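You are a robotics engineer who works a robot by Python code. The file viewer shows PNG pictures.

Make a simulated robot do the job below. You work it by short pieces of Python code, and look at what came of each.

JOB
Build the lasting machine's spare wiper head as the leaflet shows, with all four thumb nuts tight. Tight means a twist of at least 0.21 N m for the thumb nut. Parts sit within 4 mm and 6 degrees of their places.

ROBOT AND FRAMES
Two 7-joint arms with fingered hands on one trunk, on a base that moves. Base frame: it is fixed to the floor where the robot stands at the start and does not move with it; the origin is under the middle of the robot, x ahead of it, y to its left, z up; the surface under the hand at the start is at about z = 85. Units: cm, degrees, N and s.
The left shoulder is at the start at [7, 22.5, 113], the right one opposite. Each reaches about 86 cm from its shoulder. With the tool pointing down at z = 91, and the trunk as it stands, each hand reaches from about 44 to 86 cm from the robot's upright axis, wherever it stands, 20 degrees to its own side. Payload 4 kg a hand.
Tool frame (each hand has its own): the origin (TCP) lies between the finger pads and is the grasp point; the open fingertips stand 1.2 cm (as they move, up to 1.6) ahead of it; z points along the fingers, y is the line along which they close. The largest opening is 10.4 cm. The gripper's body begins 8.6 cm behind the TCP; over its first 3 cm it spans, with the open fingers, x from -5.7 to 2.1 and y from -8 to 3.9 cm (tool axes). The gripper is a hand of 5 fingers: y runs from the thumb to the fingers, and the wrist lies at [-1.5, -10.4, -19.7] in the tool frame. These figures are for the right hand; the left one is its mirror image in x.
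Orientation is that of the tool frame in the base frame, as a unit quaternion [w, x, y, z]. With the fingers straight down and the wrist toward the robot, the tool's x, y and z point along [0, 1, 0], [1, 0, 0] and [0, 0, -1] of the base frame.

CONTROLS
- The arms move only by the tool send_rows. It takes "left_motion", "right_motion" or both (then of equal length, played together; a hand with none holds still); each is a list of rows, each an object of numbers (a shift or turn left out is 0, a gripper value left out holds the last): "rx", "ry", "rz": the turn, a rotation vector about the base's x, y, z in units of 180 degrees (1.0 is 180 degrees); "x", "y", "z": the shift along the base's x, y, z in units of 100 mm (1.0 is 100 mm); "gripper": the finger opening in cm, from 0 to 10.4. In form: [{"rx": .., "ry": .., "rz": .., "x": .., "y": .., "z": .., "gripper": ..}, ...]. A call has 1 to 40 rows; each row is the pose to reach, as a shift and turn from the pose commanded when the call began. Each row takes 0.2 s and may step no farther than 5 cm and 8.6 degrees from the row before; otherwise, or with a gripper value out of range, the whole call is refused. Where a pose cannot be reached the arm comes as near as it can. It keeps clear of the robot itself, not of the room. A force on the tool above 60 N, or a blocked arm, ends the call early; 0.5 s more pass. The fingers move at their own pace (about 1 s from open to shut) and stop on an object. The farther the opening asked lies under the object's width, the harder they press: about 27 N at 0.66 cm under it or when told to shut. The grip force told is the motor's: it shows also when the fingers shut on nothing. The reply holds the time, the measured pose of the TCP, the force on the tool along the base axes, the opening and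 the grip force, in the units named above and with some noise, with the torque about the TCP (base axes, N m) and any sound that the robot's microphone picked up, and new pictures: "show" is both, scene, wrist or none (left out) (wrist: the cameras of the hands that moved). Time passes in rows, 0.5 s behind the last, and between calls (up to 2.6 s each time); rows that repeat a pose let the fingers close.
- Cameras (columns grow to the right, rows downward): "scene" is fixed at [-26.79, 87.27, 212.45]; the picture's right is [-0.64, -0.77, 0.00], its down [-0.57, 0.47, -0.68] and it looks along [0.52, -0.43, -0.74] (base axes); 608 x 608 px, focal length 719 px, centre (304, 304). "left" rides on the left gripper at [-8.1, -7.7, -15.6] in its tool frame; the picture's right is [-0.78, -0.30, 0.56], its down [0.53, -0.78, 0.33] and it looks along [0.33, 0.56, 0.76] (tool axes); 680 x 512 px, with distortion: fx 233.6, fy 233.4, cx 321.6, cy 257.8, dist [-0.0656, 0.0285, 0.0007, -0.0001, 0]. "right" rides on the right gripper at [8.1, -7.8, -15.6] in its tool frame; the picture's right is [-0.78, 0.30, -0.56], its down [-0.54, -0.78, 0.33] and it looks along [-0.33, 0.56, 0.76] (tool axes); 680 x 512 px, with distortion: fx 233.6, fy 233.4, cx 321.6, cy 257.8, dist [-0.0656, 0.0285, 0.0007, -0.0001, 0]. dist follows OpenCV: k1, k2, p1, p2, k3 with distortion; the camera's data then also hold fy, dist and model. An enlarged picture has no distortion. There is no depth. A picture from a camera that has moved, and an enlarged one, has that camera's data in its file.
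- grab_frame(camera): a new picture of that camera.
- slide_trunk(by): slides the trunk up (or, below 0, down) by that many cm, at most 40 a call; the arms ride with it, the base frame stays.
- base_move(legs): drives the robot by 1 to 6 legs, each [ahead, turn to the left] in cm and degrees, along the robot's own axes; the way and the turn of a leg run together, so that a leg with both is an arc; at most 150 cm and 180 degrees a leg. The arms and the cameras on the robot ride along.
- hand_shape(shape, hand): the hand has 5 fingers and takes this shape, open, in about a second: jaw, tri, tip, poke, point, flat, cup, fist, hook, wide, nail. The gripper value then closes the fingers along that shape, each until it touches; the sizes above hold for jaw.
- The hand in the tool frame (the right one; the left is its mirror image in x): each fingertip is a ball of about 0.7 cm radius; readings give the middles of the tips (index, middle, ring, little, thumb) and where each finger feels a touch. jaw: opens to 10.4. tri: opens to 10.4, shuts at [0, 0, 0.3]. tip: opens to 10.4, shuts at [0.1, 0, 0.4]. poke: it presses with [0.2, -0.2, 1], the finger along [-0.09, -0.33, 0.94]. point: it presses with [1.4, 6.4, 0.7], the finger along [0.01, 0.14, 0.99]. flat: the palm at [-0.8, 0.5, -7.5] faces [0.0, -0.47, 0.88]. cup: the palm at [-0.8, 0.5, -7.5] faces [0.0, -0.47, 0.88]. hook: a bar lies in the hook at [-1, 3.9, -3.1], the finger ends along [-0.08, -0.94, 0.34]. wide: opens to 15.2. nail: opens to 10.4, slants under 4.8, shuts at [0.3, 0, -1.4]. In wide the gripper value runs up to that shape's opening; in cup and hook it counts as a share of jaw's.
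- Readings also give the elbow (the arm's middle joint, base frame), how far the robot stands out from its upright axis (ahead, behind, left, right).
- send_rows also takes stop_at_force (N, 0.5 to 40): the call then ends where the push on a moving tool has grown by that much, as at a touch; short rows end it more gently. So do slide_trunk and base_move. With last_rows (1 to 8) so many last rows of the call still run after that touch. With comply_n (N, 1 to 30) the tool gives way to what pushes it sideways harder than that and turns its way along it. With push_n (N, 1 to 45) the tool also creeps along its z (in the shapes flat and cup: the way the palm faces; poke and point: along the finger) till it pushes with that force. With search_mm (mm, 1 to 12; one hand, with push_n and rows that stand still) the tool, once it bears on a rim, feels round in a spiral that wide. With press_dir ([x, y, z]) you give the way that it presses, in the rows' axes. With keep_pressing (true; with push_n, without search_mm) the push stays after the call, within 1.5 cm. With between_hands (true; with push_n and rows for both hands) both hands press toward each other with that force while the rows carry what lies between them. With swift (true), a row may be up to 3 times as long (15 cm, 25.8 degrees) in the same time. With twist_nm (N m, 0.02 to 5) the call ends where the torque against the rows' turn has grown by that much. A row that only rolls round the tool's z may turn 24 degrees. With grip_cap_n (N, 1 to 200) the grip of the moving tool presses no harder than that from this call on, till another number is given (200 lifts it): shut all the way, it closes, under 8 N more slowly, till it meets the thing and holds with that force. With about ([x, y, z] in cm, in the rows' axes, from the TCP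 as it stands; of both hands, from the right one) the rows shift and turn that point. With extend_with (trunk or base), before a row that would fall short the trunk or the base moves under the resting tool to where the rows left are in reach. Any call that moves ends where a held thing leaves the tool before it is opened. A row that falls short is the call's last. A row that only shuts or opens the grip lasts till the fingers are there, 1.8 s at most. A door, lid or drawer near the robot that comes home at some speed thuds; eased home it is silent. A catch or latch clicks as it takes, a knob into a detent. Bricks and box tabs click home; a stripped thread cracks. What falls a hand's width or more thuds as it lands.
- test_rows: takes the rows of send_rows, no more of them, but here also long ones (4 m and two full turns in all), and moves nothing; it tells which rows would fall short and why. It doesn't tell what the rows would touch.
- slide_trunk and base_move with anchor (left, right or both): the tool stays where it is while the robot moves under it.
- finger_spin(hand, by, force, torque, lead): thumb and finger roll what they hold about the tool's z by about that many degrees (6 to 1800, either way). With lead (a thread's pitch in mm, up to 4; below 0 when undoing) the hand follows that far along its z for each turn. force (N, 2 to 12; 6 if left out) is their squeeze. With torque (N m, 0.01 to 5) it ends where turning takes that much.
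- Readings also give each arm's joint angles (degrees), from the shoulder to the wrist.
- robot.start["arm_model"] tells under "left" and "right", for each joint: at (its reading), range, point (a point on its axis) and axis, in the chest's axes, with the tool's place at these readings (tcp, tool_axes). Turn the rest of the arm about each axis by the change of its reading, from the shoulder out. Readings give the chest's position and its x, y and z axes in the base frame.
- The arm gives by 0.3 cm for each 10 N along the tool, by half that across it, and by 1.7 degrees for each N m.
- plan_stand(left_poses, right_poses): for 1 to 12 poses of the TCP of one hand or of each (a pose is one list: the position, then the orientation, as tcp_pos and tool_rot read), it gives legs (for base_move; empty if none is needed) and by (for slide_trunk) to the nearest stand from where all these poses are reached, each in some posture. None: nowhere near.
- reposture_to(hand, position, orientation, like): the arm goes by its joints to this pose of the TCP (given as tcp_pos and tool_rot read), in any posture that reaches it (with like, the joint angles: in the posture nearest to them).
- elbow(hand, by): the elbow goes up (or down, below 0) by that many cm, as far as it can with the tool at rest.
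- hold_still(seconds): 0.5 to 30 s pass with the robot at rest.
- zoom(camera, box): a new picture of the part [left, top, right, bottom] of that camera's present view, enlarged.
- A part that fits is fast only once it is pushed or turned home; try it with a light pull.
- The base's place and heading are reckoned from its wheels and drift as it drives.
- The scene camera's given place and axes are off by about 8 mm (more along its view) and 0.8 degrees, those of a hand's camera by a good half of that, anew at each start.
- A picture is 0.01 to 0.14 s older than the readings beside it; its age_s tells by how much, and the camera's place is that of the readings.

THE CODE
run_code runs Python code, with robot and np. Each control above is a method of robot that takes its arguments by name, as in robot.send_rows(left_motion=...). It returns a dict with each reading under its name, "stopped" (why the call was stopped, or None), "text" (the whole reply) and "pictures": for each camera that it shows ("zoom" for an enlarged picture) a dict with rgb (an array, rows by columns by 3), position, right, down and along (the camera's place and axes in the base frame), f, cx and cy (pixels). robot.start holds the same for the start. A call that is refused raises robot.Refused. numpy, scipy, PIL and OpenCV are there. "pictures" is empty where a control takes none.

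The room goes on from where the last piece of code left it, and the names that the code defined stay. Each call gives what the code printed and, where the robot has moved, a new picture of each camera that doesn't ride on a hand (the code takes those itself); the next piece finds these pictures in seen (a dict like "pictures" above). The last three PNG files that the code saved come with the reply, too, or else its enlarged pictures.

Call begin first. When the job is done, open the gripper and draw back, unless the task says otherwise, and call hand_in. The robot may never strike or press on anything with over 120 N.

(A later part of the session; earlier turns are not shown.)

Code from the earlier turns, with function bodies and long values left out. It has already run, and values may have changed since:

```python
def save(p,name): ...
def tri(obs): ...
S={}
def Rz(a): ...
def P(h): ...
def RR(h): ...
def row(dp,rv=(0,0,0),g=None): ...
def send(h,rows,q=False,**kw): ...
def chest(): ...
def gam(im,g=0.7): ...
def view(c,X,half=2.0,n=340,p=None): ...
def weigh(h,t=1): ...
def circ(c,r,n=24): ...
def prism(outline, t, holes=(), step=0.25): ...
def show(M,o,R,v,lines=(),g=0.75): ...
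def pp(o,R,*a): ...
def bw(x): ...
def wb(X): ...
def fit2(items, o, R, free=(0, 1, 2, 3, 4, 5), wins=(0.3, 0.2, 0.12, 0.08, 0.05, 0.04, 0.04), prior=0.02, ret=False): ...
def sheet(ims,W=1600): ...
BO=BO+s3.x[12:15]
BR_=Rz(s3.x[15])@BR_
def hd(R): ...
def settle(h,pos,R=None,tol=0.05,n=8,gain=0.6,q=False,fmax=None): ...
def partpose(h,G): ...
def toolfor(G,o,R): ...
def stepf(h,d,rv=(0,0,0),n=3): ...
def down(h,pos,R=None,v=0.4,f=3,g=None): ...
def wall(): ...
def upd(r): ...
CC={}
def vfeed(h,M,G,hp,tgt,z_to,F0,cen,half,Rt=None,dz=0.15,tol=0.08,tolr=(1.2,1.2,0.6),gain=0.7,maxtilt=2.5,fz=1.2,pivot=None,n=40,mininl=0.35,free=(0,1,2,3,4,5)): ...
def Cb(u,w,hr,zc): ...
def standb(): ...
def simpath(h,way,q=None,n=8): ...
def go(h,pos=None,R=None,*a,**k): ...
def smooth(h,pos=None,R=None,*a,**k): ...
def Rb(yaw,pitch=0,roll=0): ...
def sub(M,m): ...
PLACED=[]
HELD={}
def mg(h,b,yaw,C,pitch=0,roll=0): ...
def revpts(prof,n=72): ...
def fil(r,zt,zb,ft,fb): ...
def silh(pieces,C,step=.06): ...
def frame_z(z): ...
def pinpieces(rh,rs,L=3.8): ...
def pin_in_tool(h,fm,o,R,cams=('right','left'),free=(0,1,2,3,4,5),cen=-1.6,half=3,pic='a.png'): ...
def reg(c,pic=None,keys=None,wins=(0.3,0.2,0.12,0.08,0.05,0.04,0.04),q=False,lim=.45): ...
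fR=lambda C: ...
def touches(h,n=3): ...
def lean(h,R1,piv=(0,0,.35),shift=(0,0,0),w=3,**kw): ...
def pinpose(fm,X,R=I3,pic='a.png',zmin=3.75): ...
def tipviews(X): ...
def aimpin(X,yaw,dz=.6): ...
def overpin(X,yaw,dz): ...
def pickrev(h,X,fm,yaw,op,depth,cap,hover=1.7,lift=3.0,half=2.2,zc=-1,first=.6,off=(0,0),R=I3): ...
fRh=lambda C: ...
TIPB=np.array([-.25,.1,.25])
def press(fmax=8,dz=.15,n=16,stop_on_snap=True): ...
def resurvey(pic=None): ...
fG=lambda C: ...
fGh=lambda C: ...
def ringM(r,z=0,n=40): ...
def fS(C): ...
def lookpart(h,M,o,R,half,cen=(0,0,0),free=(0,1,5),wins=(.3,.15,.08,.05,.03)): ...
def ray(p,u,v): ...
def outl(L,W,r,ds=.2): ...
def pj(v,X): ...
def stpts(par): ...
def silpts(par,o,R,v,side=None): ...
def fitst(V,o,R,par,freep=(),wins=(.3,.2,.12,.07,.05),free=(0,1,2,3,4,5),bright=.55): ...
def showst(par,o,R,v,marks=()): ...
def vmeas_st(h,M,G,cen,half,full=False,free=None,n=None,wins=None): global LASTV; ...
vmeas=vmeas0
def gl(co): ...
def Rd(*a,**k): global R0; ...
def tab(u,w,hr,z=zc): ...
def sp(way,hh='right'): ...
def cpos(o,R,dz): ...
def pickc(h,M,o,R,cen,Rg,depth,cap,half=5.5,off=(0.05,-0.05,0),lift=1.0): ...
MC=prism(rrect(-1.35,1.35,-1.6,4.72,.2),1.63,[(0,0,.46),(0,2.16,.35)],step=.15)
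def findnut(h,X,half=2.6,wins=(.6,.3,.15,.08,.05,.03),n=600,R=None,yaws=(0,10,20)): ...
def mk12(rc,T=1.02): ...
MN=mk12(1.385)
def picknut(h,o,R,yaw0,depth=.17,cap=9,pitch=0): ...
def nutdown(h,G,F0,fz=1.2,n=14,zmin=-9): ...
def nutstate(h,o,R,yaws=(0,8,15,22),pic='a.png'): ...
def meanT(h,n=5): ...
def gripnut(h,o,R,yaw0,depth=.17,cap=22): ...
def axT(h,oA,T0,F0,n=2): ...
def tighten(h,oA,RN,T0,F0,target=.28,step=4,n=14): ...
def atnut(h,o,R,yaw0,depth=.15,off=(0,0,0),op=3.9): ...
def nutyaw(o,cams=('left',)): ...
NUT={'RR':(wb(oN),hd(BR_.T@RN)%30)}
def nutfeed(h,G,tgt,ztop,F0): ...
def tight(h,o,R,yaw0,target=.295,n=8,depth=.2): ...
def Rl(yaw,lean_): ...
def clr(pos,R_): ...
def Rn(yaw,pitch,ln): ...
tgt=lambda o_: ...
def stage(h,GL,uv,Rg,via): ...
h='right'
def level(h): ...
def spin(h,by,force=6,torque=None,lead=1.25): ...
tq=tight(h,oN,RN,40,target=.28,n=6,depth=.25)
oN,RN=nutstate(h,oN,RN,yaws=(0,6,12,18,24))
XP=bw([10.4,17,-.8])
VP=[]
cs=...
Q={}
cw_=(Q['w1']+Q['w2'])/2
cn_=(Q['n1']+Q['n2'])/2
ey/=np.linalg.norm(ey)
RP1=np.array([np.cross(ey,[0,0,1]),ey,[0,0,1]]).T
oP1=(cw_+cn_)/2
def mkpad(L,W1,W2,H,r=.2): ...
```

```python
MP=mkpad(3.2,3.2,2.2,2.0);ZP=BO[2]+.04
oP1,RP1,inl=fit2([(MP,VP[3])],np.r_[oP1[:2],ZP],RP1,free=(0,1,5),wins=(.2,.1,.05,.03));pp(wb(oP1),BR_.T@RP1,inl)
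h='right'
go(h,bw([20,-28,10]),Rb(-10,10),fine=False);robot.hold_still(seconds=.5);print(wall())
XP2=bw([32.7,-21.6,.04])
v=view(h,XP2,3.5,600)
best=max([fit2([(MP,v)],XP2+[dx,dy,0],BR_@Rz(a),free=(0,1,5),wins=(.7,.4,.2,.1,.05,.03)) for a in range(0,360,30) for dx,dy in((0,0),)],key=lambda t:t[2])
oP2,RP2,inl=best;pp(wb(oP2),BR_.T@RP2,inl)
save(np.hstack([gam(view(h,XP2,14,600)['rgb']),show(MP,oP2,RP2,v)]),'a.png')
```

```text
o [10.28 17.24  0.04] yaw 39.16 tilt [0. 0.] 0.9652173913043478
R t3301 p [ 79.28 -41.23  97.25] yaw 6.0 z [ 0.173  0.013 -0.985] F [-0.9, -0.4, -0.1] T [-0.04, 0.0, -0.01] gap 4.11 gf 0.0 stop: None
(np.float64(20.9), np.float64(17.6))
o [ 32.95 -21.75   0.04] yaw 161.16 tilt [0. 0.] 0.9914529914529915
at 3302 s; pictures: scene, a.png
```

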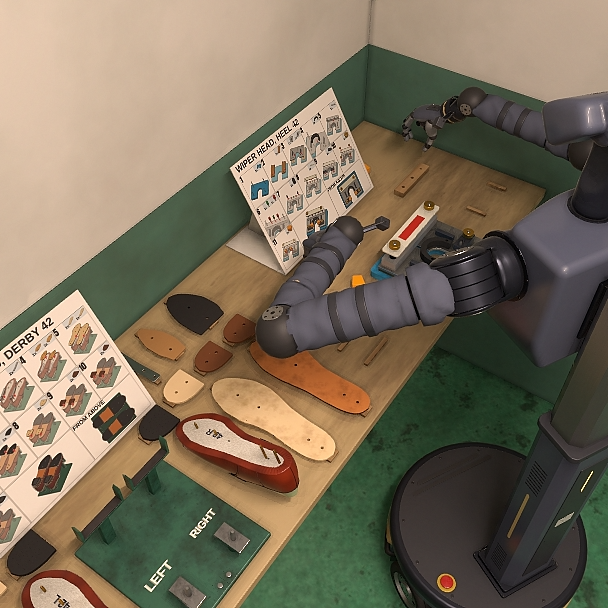

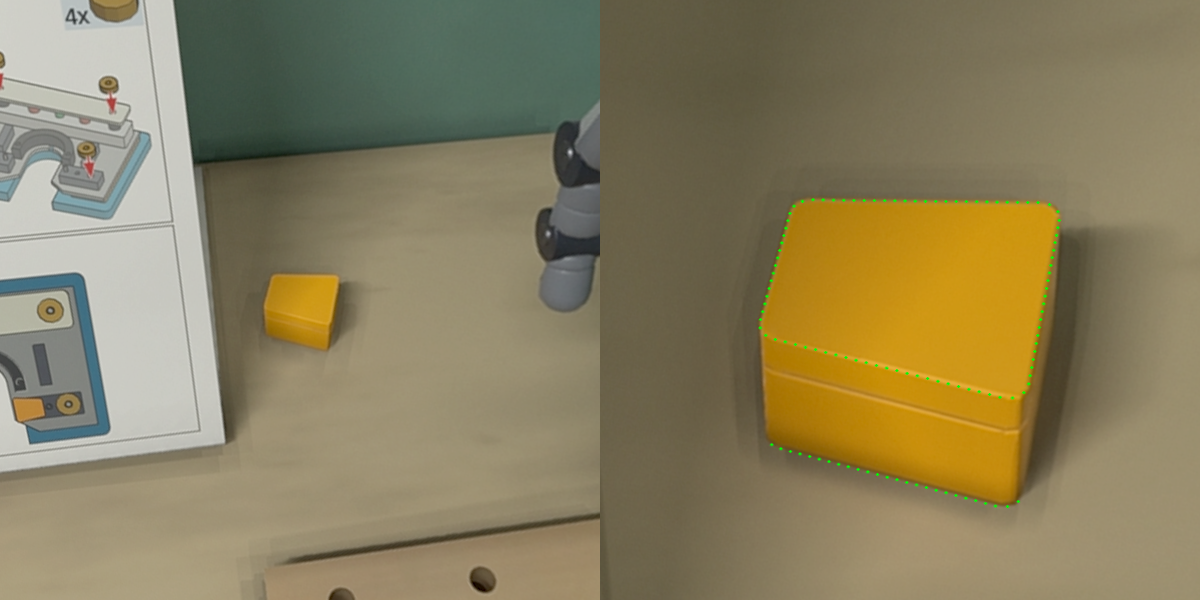

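```python
for pt in (0,8,12,16):
    s=simpath(h,[(oP2+[0,0,3],Rb(-10,pt)),(oP2-[0,0,.3],Rb(-10,pt))]);print(pt,[(round(float(x[0]),1),round(float(x[1]),2),x[2]) for x in s],s[1][4])
s0=standb();off=Rz(-s0[2])@(wb(chest()[0])-[s0[0],s0[1],0])
for hr in (-28.6,-22,-16,-10):
    o_=Rz(hr)@[off[0],off[1],0];C=Cb(s0[0]+o_[0],s0[1]+o_[1],hr,chest()[0][2])
    print(hr,'pad2',[mg('right',[32.95,-21.75,z_],-10,C,pt) for pt,z_ in((0,-.3),(0,3),(5,-.3))],'FL',[mg('right',[-5.75,4.4,z_],y,C) for y,z_ in((9,4.7),(9,8),(-9,4.7))],'FR',[mg('right',[-5.75,-4.4,z_],y,C) for y,z_ in((9,4.7),(9,8),(-9,4.7))],
      'Lcam',mg('left',[5.5,23,7],-88,C),mg('left',[6,12,11],-85,C),'Lpad1',mg('left',[10.3,17.2,0],-51,C),'Lpress',mg('left',[-5.75,4.8,6],-70,C,19),mg('left',[-5.75,-4.8,6],-70,C,19))
```

```text
0 [(18.1, 12.29, 0), (26.2, 14.26, 0)] [ 69.  -1. -96.  17.  92. -36.  -0.]
8 [(18.1, 10.73, 2), (25.8, 10.89, 2)] [ 68.  -1. -99.  17.  95. -22.  -0.]
12 [(18.2, 9.74, 0), (27.0, 11.46, 0)] [ 65.  -8. -84.   2.  99. -22. -22.]
16 [(18.2, 8.2, 0), (27.5, 8.64, 0)] [ 65.  -9. -79.   2.  99. -16. -27.]
-28.6 pad2 ['-', '-', '-'] FL ['15', '12', '15'] FR ['17', '15/14', '15'] Lcam 17 23 Lpad1 25 Lpress 10 25
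-22 pad2 ['-', '-', '-'] FL ['10', '7', '10'] FR ['12/14', '10/13', '10/15'] Lcam 21 28 Lpad1 30 Lpress 14 30
-16 pad2 ['-', '-', '-'] FL ['6', '3', '6'] FR ['8/13', '5/12', '6/14'] Lcam 26 34 Lpad1 35 Lpress 19 33
-10 pad2 ['-', '-', '-'] FL ['2', '-', '2'] FR ['4/12', '1/12', '2/13'] Lcam 31 39 Lpad1 40 Lpress 23 27
at 3302 s; pictures: none, as the robot has not moved
```

```python
go('right',bw([8,-16,13]),Rb(0),fine=False)
h='left'
go(h,bw([12,19,10]),Rb(-51),fine=False)
upd(robot.hand_shape(shape='tip',hand=h))
Rg=Rb(hd(BR_.T@RP1)-90)
go(h,oP1+[0,0,9],Rg,g=4.4,fine=False)
down(h,oP1+[0,0,2.0],Rg,v=.9);robot.hold_still(seconds=.5)
oP1,RP1,v=lookpart(h,MP,oP1,RP1,3.4)
settle(h,oP1+[0,0,1.6],Rg,tol=.08,n=4,gain=.8,q=True)
GL,Gm=pickc(h,MP,oP1,RP1,(0,0,0),Rg,.4,6,half=3.4,off=(-.08,-.05,0));print(GL[0],Gm[0])
```

```text
R t3304 p [ 65.01 -32.94 100.19] yaw 15.5 z [ 0.006  0.001 -1.   ] F [0.7, -0.4, 1.2] T [0.0, 0.02, -0.01] gap 4.11 gf 0.0 stop: None
L t3305 p [59.04  1.69 97.22] yaw -35.5 z [-0.004 -0.002 -1.   ] F [1.3, -0.1, 0.1] T [0.02, -0.02, -0.01] gap 0.0 gf 0.1 stop: None
L t3308 p [58.02 -0.48 96.07] yaw -35.0 z [ 0.001 -0.006 -1.   ] F [0.3, 0.6, -0.2] T [-0.02, 0.0, 0.01] gap 5.48 gf 4.7 stop: None
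L t3311 p [57.88 -0.33 89.23] yaw -35.0 z [ 0.002  0.005 -1.   ] F [0.7, 0.4, -0.1] T [-0.02, 0.01, -0.01] gap 4.48 gf 0.0 stop: None
o [10.26 17.18  0.04] yaw 38.67 tilt [0. 0.] 0.99 in tool [-0.1   0.12  2.03]
L t3314 p [58.02 -0.44 86.64] yaw -35.3 z [ 0.002 -0.004 -1.   ] F [0.6, -0.3, 0.1] T [0.01, 0.01, 0.01] gap 4.48 gf 0.0 stop: None
o [10.16 17.28  0.04] yaw 38.62 tilt [0. 0.] 0.74 in tool [-0.09 -0.2  -0.56]
o [10.28 17.23  0.04] yaw 39.01 tilt [0. 0.] 0.98 in tool [ 0.01 -0.06 -0.22]
o [10.27 17.29  0.04] yaw 39.14 tilt [0. 0.] 0.97 in tool [ 0.04 -0.03 -0.33]
o [10.25 17.24  0.04] yaw 38.62 tilt [0. 0.] 1.0 in tool [-0.2   0.08 -0.52]
o [10.38 17.24  0.04] yaw 38.89 tilt [0. 0.] 0.98 in tool [ 0.04  0.06 -0.23]
mean F [0.19, -0.2, -0.19] T [0.01, 0.02, 0.0] gap 4.48 touch None
gap 2.86 gf 5.6 [0] touch [-0.02  1.58  0.42] normal [-0.22 -0.97 -0.02] [4] touch [ 0.04 -1.6   0.29] normal [-0.01  0.99 -0.1 ]
mean F [0.06, 0.0, -0.12] T [0.01, 0.01, 0.01] gap 2.85 touch [[0.01, 1.62, 0.42], None, None, None, [0.01, -1.68, 0.29]]
weight [-0.13  0.2   0.07]
o [10.42 17.16  0.91] yaw 38.03 tilt [-0.82  0.15] 0.93 in tool [-0.1  -0.13 -0.45]
[-0.04888774 -0.00719535 -0.59138731] [-0.09530337 -0.13239792 -0.45141182]
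at 3324 s; pictures: scene, a.png
```

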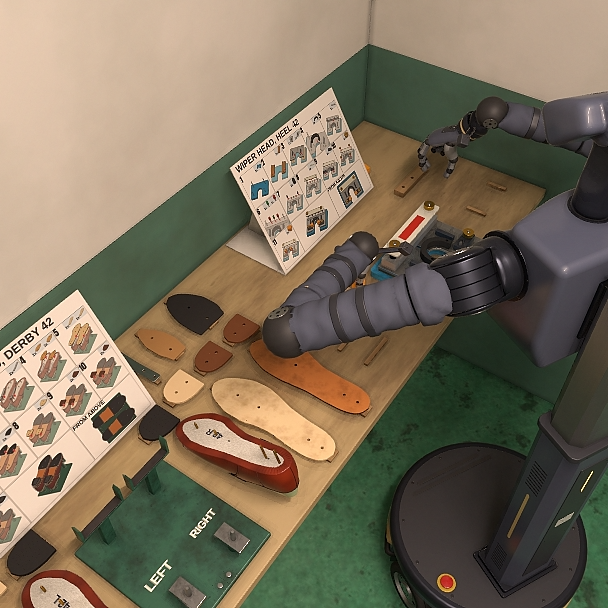

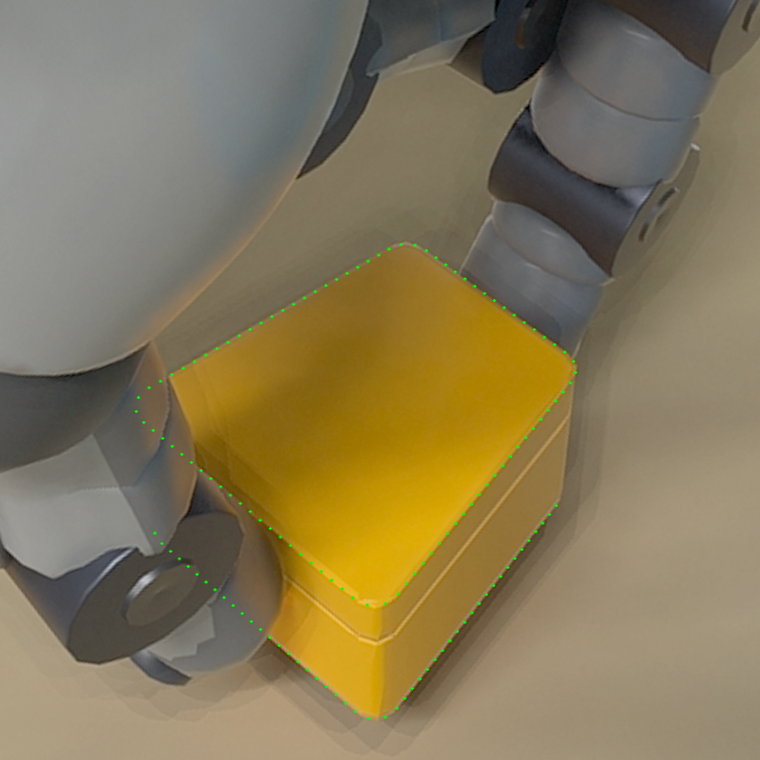

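```python
smooth(h,bw([17,18,1]),Rg,v=1.2)
Rg2=Rb(-81)
smooth(h,bw([18.5,8,.6]),Rg2,v=1.2,w=4)
F0=weigh(h,.8)
for i in range(12):
    f_=stepf(h,[0,0,-.15])-F0
    if f_[2]>.6: break
print(wb(P(h)).round(2),f_.round(1))
send(h,[row([0,0,0.02],g=4.5)]*3,q=True)
o,R=partpose(h,Gm)
send(h,[row([0,0,0.4*i]) for i in range(1,14)],stop_at_force=3,q=True);robot.hold_still(seconds=.5)
oP1,RP1,v=lookpart(h,MP,np.r_[o[:2],ZP],Rz(hd(R)),3.4,wins=(.6,.3,.15,.08,.05,.03));save(show(MP,oP1,RP1,v),'a.png')
go('left',bw([15,30,11]),Rb(-90),fine=False)
upd(robot.hand_shape(shape='poke',hand='left'));send('left',[row([0,0,0],g=0)]*2,q=True)
print(TIPB)
```

```text
L t3326 p [64.11  2.14 88.26] yaw -35.3 z [ 0.002 -0.004 -1.   ] F [-0.9, 0.8, 0.5] T [0.02, -0.01, 0.01] gap 2.85 gf 6.5 stop: None
L t3329 p [68.24 -7.01 87.68] yaw -64.9 z [-0.007  0.005 -1.   ] F [-0.5, 0.4, 0.2] T [-0.01, 0.02, 0.01] gap 2.85 gf 6.3 stop: None
mean F [-0.14, 0.06, -0.33] T [0.01, 0.01, -0.01] gap 2.85 touch [[-0.02, 1.65, 0.44], None, None, None, [0.0, -1.65, 0.35]]
[18.43  8.1  -0.54] [ 0.3 -0.3  1.9]
o [18.23  8.21  0.04] yaw 9.43 tilt [0. 0.] 0.96 in tool [-0.17 -0.18  4.53]
L t3343 p [59.05 13.2  98.14] yaw -74.4 z [ 0.004 -0.001 -1.   ] F [-0.2, 0.0, 0.3] T [0.01, -0.03, -0.02] gap 4.48 gf 0.1 stop: None
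[-0.25  0.1   0.25]
at 3345 s; pictures: scene, a.png
```

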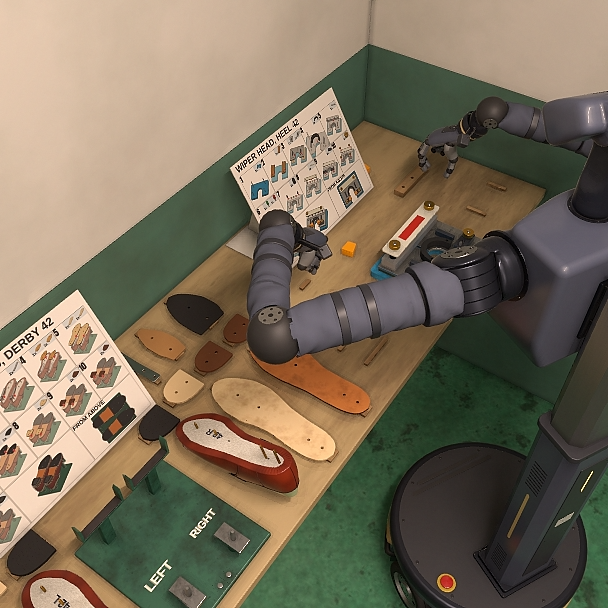

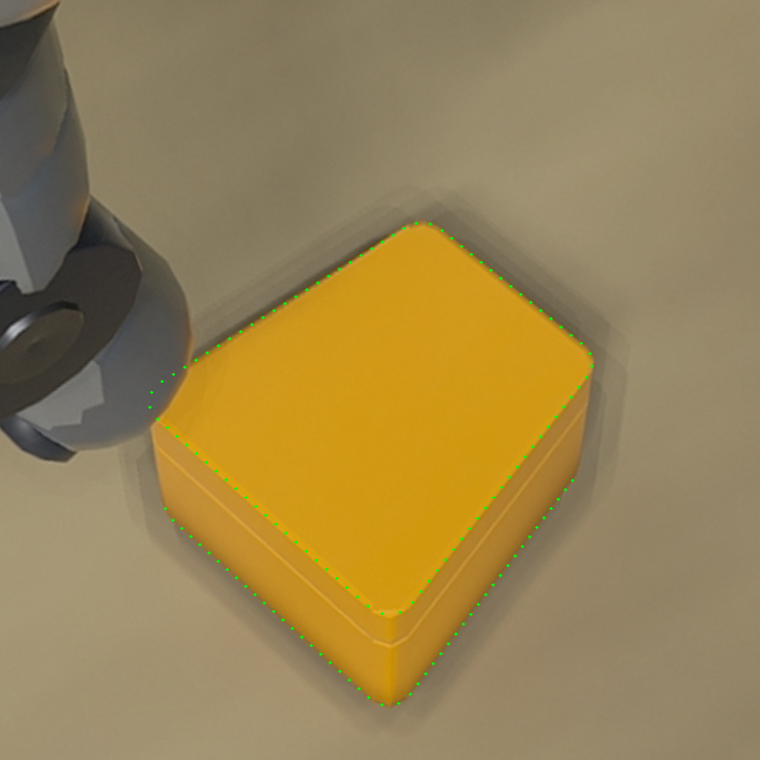

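```python
h='right'
def pickpad(o,R,cap=6,depth=.17,pitch=0):
    t=hd(BR_.T@R);flip=abs(t)>90;yaw=(t%360-180+8.9) if flip else t-8.9;Rg=Rb(yaw,pitch);cen=np.array([0,.21,0]);off=np.array([0,-.05,0])
    down(h,o+R@cen+[0,0,2.2],Rg,v=.9,g=4.1);robot.hold_still(seconds=.5)
    o,R,v=lookpart(h,MP,o,R,3.4,wins=(.6,.3,.15,.08,.05,.03))
    settle(h,o+R@cen+[0,0,1.6],Rg,tol=.08,n=4,gain=.8,q=True)
    return pickc(h,MP,o,R,cen,Rg,depth,cap,half=3.4,off=off)
print(S['right_shape'])
go(h,bw([18.2,8.2,13]),Rb(0.5),g=4.1,fine=False)
G,Gm=pickpad(oP1,RP1);print(G[0],Gm[0],hd(G[1].T@Gm[1]))
```

```text
tri
R t3347 p [ 67.97  -7.04 100.02] yaw 16.1 z [-0.006  0.002 -1.   ] F [0.5, -0.2, -0.8] T [0.02, -0.01, 0.0] gap 4.04 gf 0.0 stop: None
R t3352 p [67.99 -6.51 89.51] yaw 16.6 z [ 0.    -0.003 -1.   ] F [1.1, -0.1, -0.1] T [-0.01, 0.01, -0.01] gap 4.04 gf 0.1 stop: None
o [18.41  8.41  0.04] yaw 9.41 tilt [0. 0.] 0.78 in tool [-0.21  0.1   2.31]
R t3356 p [68.15 -6.47 87.  ] yaw 16.6 z [ 0.002  0.003 -1.   ] F [0.3, 1.1, 0.0] T [0.02, -0.02, -0.04] gap 4.04 gf 0.1 stop: None
o [18.25  8.23  0.04] yaw 9.26 tilt [0. 0.] 0.91 in tool [-0.39 -0.23 -0.2 ]
o [18.41  8.23  0.04] yaw 9.18 tilt [0. 0.] 0.98 in tool [-0.14  0.26 -0.22]
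o [18.35  8.32  0.04] yaw 9.34 tilt [0. 0.] 0.68 in tool [-0.09 -0.12 -0.16]
o [18.36  8.23  0.04] yaw 9.29 tilt [0. 0.] 0.99 in tool [-0.4  -0.08 -0.06]
o [18.39  8.26  0.04] yaw 9.42 tilt [0. 0.] 0.98 in tool [-0.04  0.08 -0.3 ]
mean F [-0.14, -0.14, -0.03] T [0.0, 0.0, 0.01] gap 4.04 touch None
gap 2.35 gf 5.9 [0] touch [0.94 1.31 0.37] normal [ 0.14 -0.95 -0.27] [1] touch [-0.92  1.31  0.38] normal [ 0.05 -1.    0.03] [4] touch [ 0.1  -1.6   0.27] normal [0.16 0.99 0.  ]
mean F [0.09, -0.14, -0.13] T [-0.01, 0.01, 0.03] gap 2.34 touch [[0.84, 1.34, 0.39], [-0.9, 1.25, 0.35], None, None, [0.05, -1.56, 0.36]]
weight [ 0.23  0.   -0.1 ]
o [18.33  8.18  1.06] yaw 8.24 tilt [0.54 2.66] 0.82 in tool [-0.2  -0.02 -0.2 ]
[-0.25659823  0.00756397 -0.19174237] [-0.20293892 -0.01782559 -0.19576736] -1.2735972289139519
at 3366 s; pictures: scene, a.png
```

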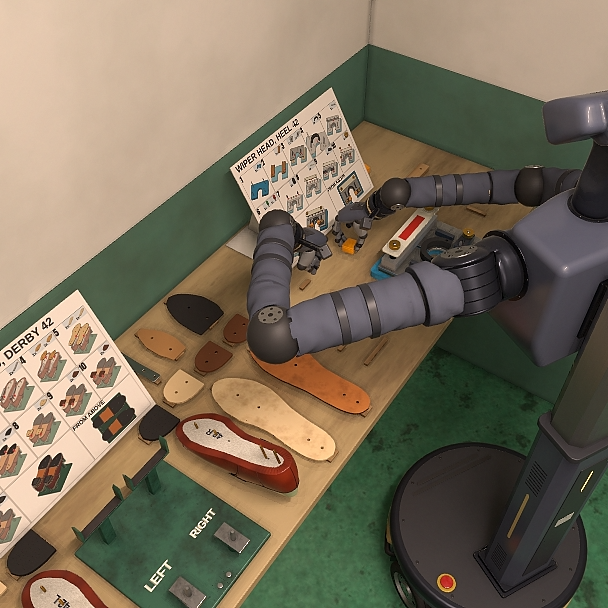

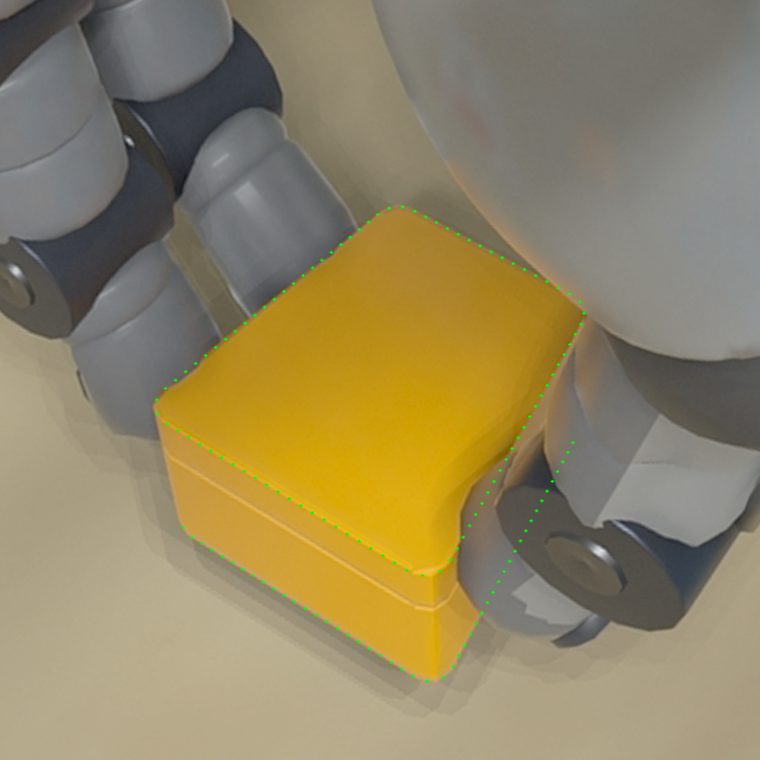

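```python
HELD['right']=(MP,(0,-2))
smooth(h,P(h)+[0,0,11.3],RR(h))
pos,Rt=toolfor(G,bw([-2,-4.38,12.3]),BR_);smooth(h,pos,Rt)
pos,Rt=toolfor(G,bw([-5.75,-4.38,9.0]),BR_);smooth(h,pos,Rt);touches(h,2);print(wall(),np.round(S['right_joint angles']))
go('left',bw([8,18,11.5]),Rb(-88),fine=False)
go('left',bw([5,16,10.5]),Rb(-88),fine=False)
robot.hold_still(seconds=.5)
CC.clear()
G2,inl,vs=vmeas(h,MP,G,(0,0,-2.5),4.6,full=True);o,R=partpose(h,G2);pp(wb(o),BR_.T@R,inl);print(G[0],G2[0])
Xp=bw([-5.75,-4.79,4.2])
save(np.hstack([show(MP,o,R,v,[circ(Xp,.15)],.6) for v in vs]),'a.png')
```

```text
R t3369 p [68.09 -6.59 99.26] yaw 16.1 z [-0.002 -0.003 -1.   ] F [-0.3, 0.5, -0.6] T [-0.03, -0.05, 0.01] gap 2.38 gf 6.2 stop: None
R t3374 p [ 51.85 -24.26  99.29] yaw 6.9 z [ 0.004  0.004 -1.   ] F [-0.2, -0.9, 0.2] T [-0.04, -0.07, -0.01] gap 2.43 gf 5.7 stop: None
R t3376 p [ 48.45 -25.36  96.02] yaw 7.0 z [ 0.004  0.004 -1.   ] F [-0.8, -0.2, -0.9] T [-0.01, -0.01, -0.04] gap 2.43 gf 6.4 stop: None
gap 2.43 gf 5.8 [0] touch [0.87 1.35 0.38] normal [-0.07 -0.99 -0.08] [1] touch [-0.88  1.3   0.4 ] normal [-0.21 -0.97  0.13] [4] touch [ 0.12 -1.57  0.32] normal [0.25 0.97 0.02]
(np.float64(16.6), np.float64(40.3)) [ 55.  44. -74. 132.  33. -82.  62.]
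L t3378 p [55.37 -0.19 98.88] yaw -72.3 z [-0.003  0.004 -1.   ] F [0.1, 1.4, 0.7] T [-0.01, -0.02, 0.01] gap 0.0 gf 0.1 stop: None
L t3379 p [53.3  -3.05 97.53] yaw -72.3 z [-0.003  0.004 -1.   ] F [-0.8, -0.2, -0.8] T [0.03, -0.02, 0.02] gap 0.0 gf 0.1 stop: None
o [-5.78 -4.21  9.11] yaw -0.78 tilt [ 0.   -0.11] 0.63671875
[-0.25659823  0.00756397 -0.19174237] [-0.02293498 -0.11821955 -0.22018941]
at 3380 s; pictures: scene, a.png
```

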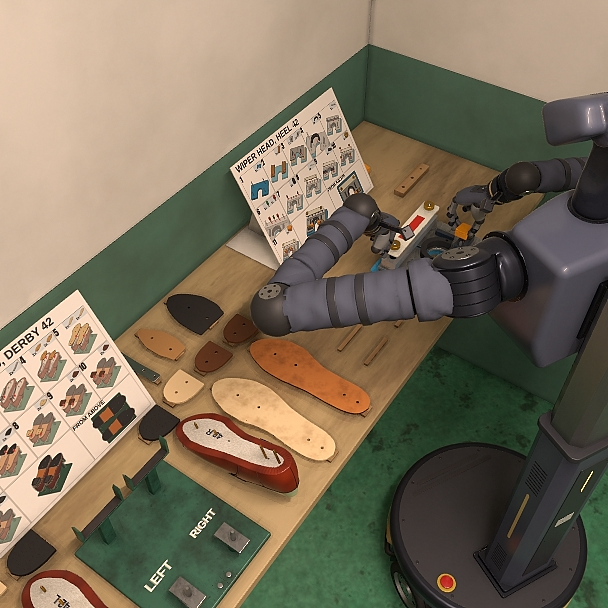

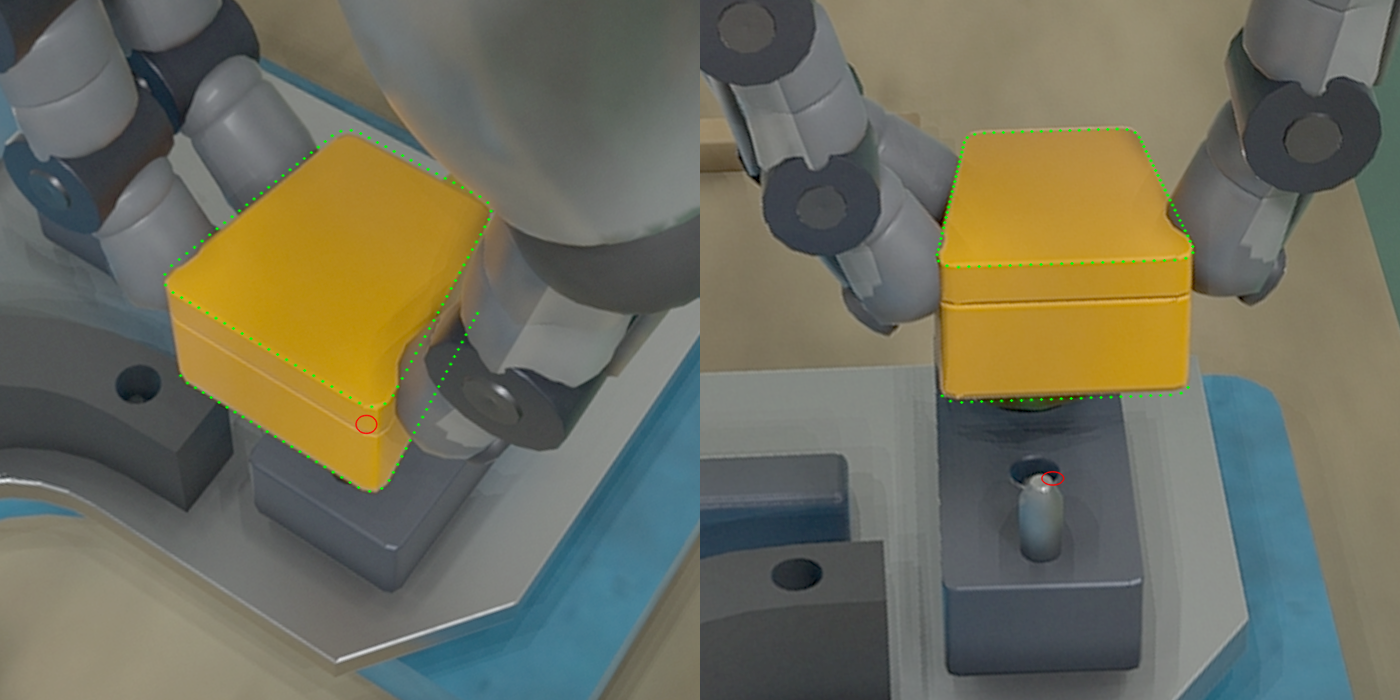

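```python
def clamppin(o,R):
    vs=[view(c_,o+R@[0,3,-.3],3.2,640) for c_ in('right','left')]
    Mv=sub(MC,MC[0][:,1]>1.6)
    o,R,inl=fit2([(Mv,v) for v in vs],o,R,free=(0,1,5),wins=(.25,.15,.08,.05,.03));pp(wb(o),BR_.T@R,inl)
    Xp=o+R@[0,3.96,1.22];print('pin',wb(Xp).round(2))
    save(np.hstack([show(Mv,o,R,v,[circ(Xp,.15),circ(Xp-[0,0,1.22],.3)],.6) for v in vs]),'a.png');return o,R,Xp,vs
oc,Rc_,Xp,vs=clamppin(bw([-5.73,-8.8,2.98]),BR_@Rz(-2))
```

```text
o [-5.7  -8.61  2.98] yaw -1.38 tilt [0. 0.] 0.6543778801843319
pin [-5.61 -4.65  4.2 ]
at 3380 s; pictures: a.png
```

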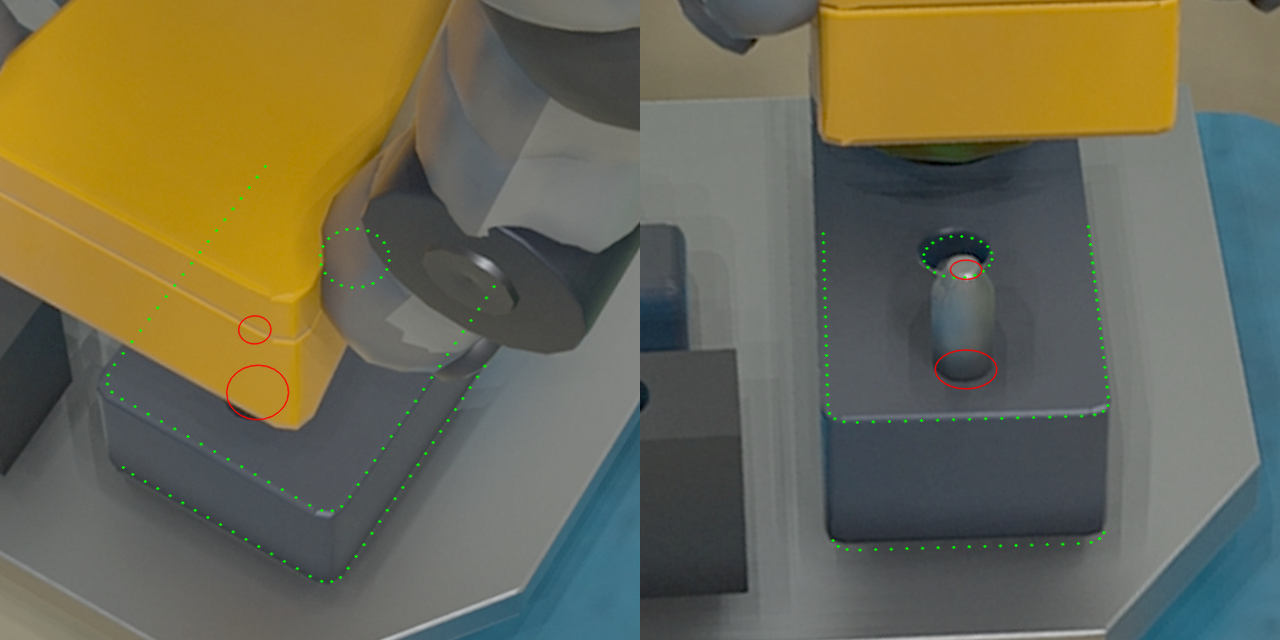

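```python
def clamppin(o,R):
    vs=[view(c_,o+R@[0,3,-.3],3.2,640) for c_ in('right','left')]
    Mv=sub(MC,MC[0][:,1]>1.6)
    o,R,inl=max([fit2([(Mv,v) for v in vs],o+BR_@d_,R,free=(0,1,2,5),wins=(.2,.12,.08,.05,.03)) for d_ in([0,0,0],[0,.1,.15],[0,-.1,-.15],[0,-.1,0])],key=lambda t:t[2]);pp(wb(o),BR_.T@R,inl)
    Xp=o+R@[0,3.96,1.22];print('pin',wb(Xp).round(2))
    save(np.hstack([show(Mv,o,R,v,[circ(Xp,.15),circ(Xp-[0,0,1.22],.3)],.6) for v in vs]),'b.png');return o,R,Xp,vs
oc,Rc_,Xp,vs=clamppin(oc,Rc_)
G=G2;F0=weigh(h,1.2);HPP=[0,-.41,-2.0]
res,G=vfeed(h,MP,G,HPP,wb(Xp)[:2],5.0,F0,(0,0,-1.6),4.2,Rt=BR_@Rz(-.8),dz=.5,tol=.1,tolr=(1.5,1.5,1.0),nw=3,full=True,n=14,maxtilt=6)
oc,Rc_,Xp,vs=clamppin(oc,Rc_)
```

```text
o [-5.69 -8.51  3.07] yaw -1.14 tilt [0. 0.] 0.6359447004608295
pin [-5.61 -4.55  4.29]
mean F [0.03, -0.12, -0.32] T [0.03, 0.01, -0.04] gap 2.43 touch [[0.83, 1.31, 0.46], [-0.93, 1.2, 0.37], None, None, [0.14, -1.63, 0.36]]
(-0.17 -0.07 z7.10 y-0.8 t-0.0,-0.1 i0.65|0.0 0.0 0.0) (-0.07 -0.02 z7.09 y-0.9 t0.2,-0.1 i0.64|0.1 -0.1 -0.2) (-0.02 -0.04 z6.62 y-0.7 t-0.1,-0.1 i0.65|-0.1 0.1 0.3) (0.01 -0.04 z6.06 y-0.9 t0.1,-0.0 i0.66|0.3 -0.6 -0.2) (0.01 -0.04 z5.63 y-0.8 t0.0,-0.0 i0.64|0.1 0.3 0.2) (0.03 -0.05 z5.13 y-1.0 t0.1,0.7 i0.69|0.1 0.2 -0.4) (0.05 -0.05 z5.01 y-1.1 t0.2,0.7 i0.70|-0.2 0.1 0.4) 
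 done
o [-5.69 -8.53  3.13] yaw -1.09 tilt [0. 0.] 0.5391705069124424
pin [-5.61 -4.57  4.35]
at 3385 s; pictures: scene, a.png, b.png
```

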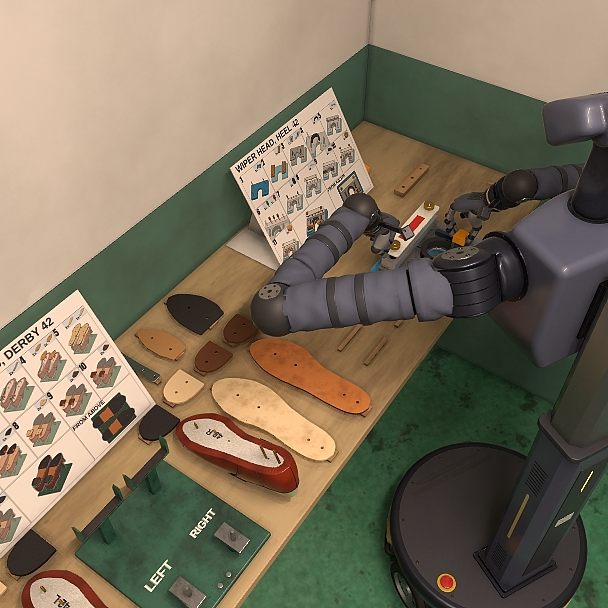

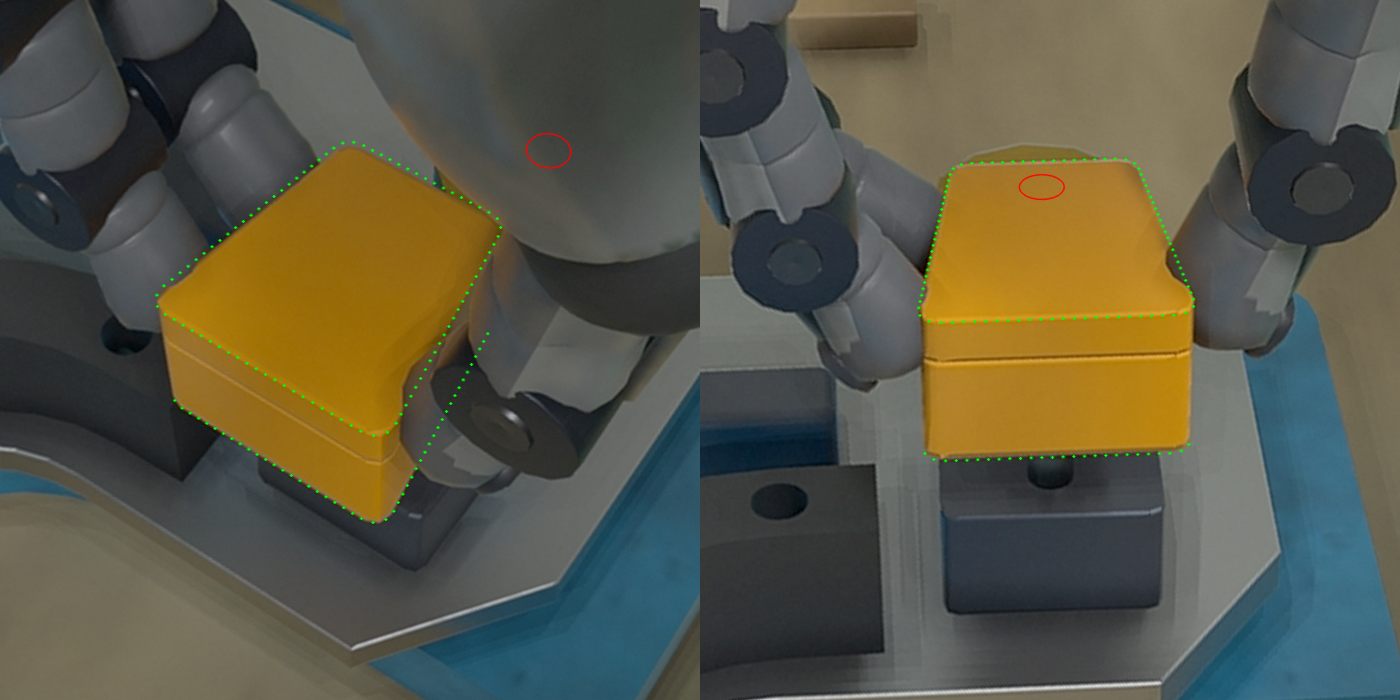

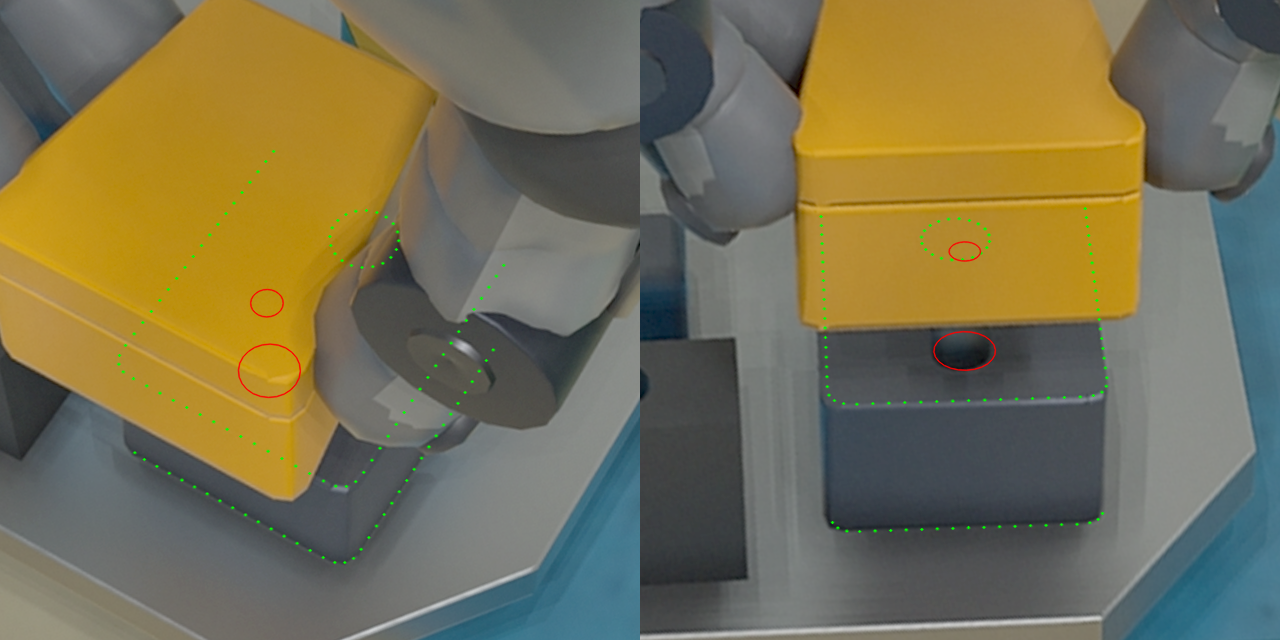

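```python
res,G=vfeed(h,MP,G,HPP,[-5.60,-4.63],3.6,F0,(0,0,-1.6),4.2,Rt=BR_@Rz(-.8),dz=.14,tol=.07,tolr=(2,2,1.3),nw=4,full=True,n=22,maxtilt=5,fz=.8)
```

```text
(0.04 0.03 z5.01 y-1.0 t0.2,0.7 i0.70|0.0 0.0 0.0) (0.06 0.01 z4.88 y-1.0 t0.1,0.6 i0.71|-0.2 0.1 -0.2) (-0.04 0.05 z4.76 y-0.9 t0.0,0.7 i0.70|0.4 0.2 -0.3) (-0.03 -0.18 z4.49 y-0.6 t-0.1,0.8 i0.88|-0.1 -0.1 -0.2) (0.01 0.18 z4.62 y-0.8 t-0.1,0.7 i0.68|-0.3 0.2 0.4) (0.00 -0.18 z4.45 y-0.6 t-0.1,0.8 i0.88|-0.1 0.1 -0.0) (0.04 0.15 z4.57 y-0.6 t-0.2,0.7 i0.68|-0.5 0.6 -0.2) (-0.03 0.10 z4.55 y-1.0 t0.2,0.7 i0.73|0.2 -0.2 0.3) (-0.02 0.07 z4.52 y-1.0 t0.2,0.7 i0.75|-0.1 -0.0 0.0) (-0.01 0.07 z4.50 y-1.0 t0.2,0.7 i0.72|0.3 0.4 0.1) (0.02 0.08 z4.34 y-1.0 t0.1,0.7 i0.71|-0.0 0.4 -0.1) (0.00 -0.08 z4.30 y-0.8 t-0.7,8.7 i0.66|-0.1 0.5 0.1) 
 tilted
at 3395 s; pictures: scene, a.png
```

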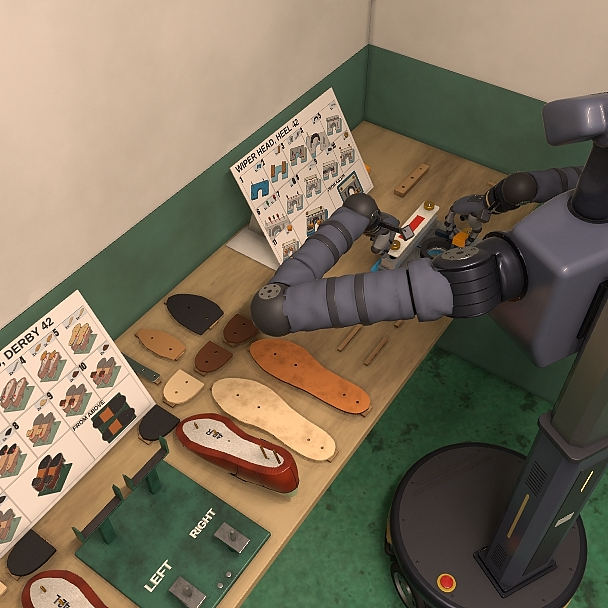

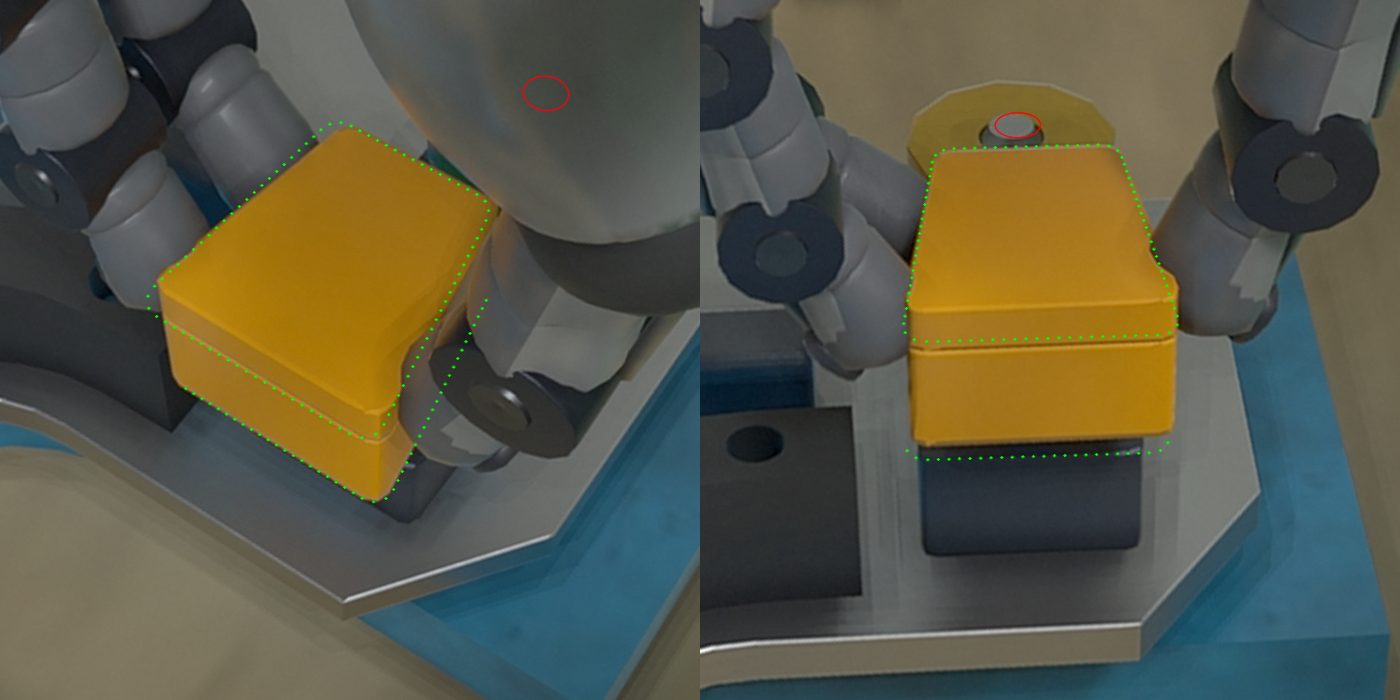

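```python
G=G2
def feel(h,F0,dz,n,fz=1.0):
    f=np.zeros(3)
    for i in range(n):
        d=np.clip(np.r_[f[:2]*(np.abs(f[:2])>.6),0]*.04,-.1,.1)-[0,0,dz]
        f=stepf(h,d,n=4)-F0;print('(%.2f %.2f z%.2f|%.1f %.1f %.1f)'%(*wb(P(h)),*(BR_.T@f)),end=' ')
        if f[2]>fz or S.get('heard'): break
    print(S.get('heard',''));return f
S.pop('heard',None);print(wb(P(h)))
f_=feel(h,F0,.13,5,.8)
save(np.hstack([gam(view(c_,bw([-5.6,-4.4,4.5]),4.2,700)['rgb'],.6) for c_ in('right','left')]),'a.png')
```

```text
[-5.63274164 -4.09090448  5.89855318]
(-5.61 -4.21 z5.81|0.1 0.3 0.0) (-5.71 -4.29 z5.84|0.1 0.5 0.4) (-5.56 -4.20 z5.73|0.4 0.3 1.1)
at 3398 s; pictures: scene, a.png
```

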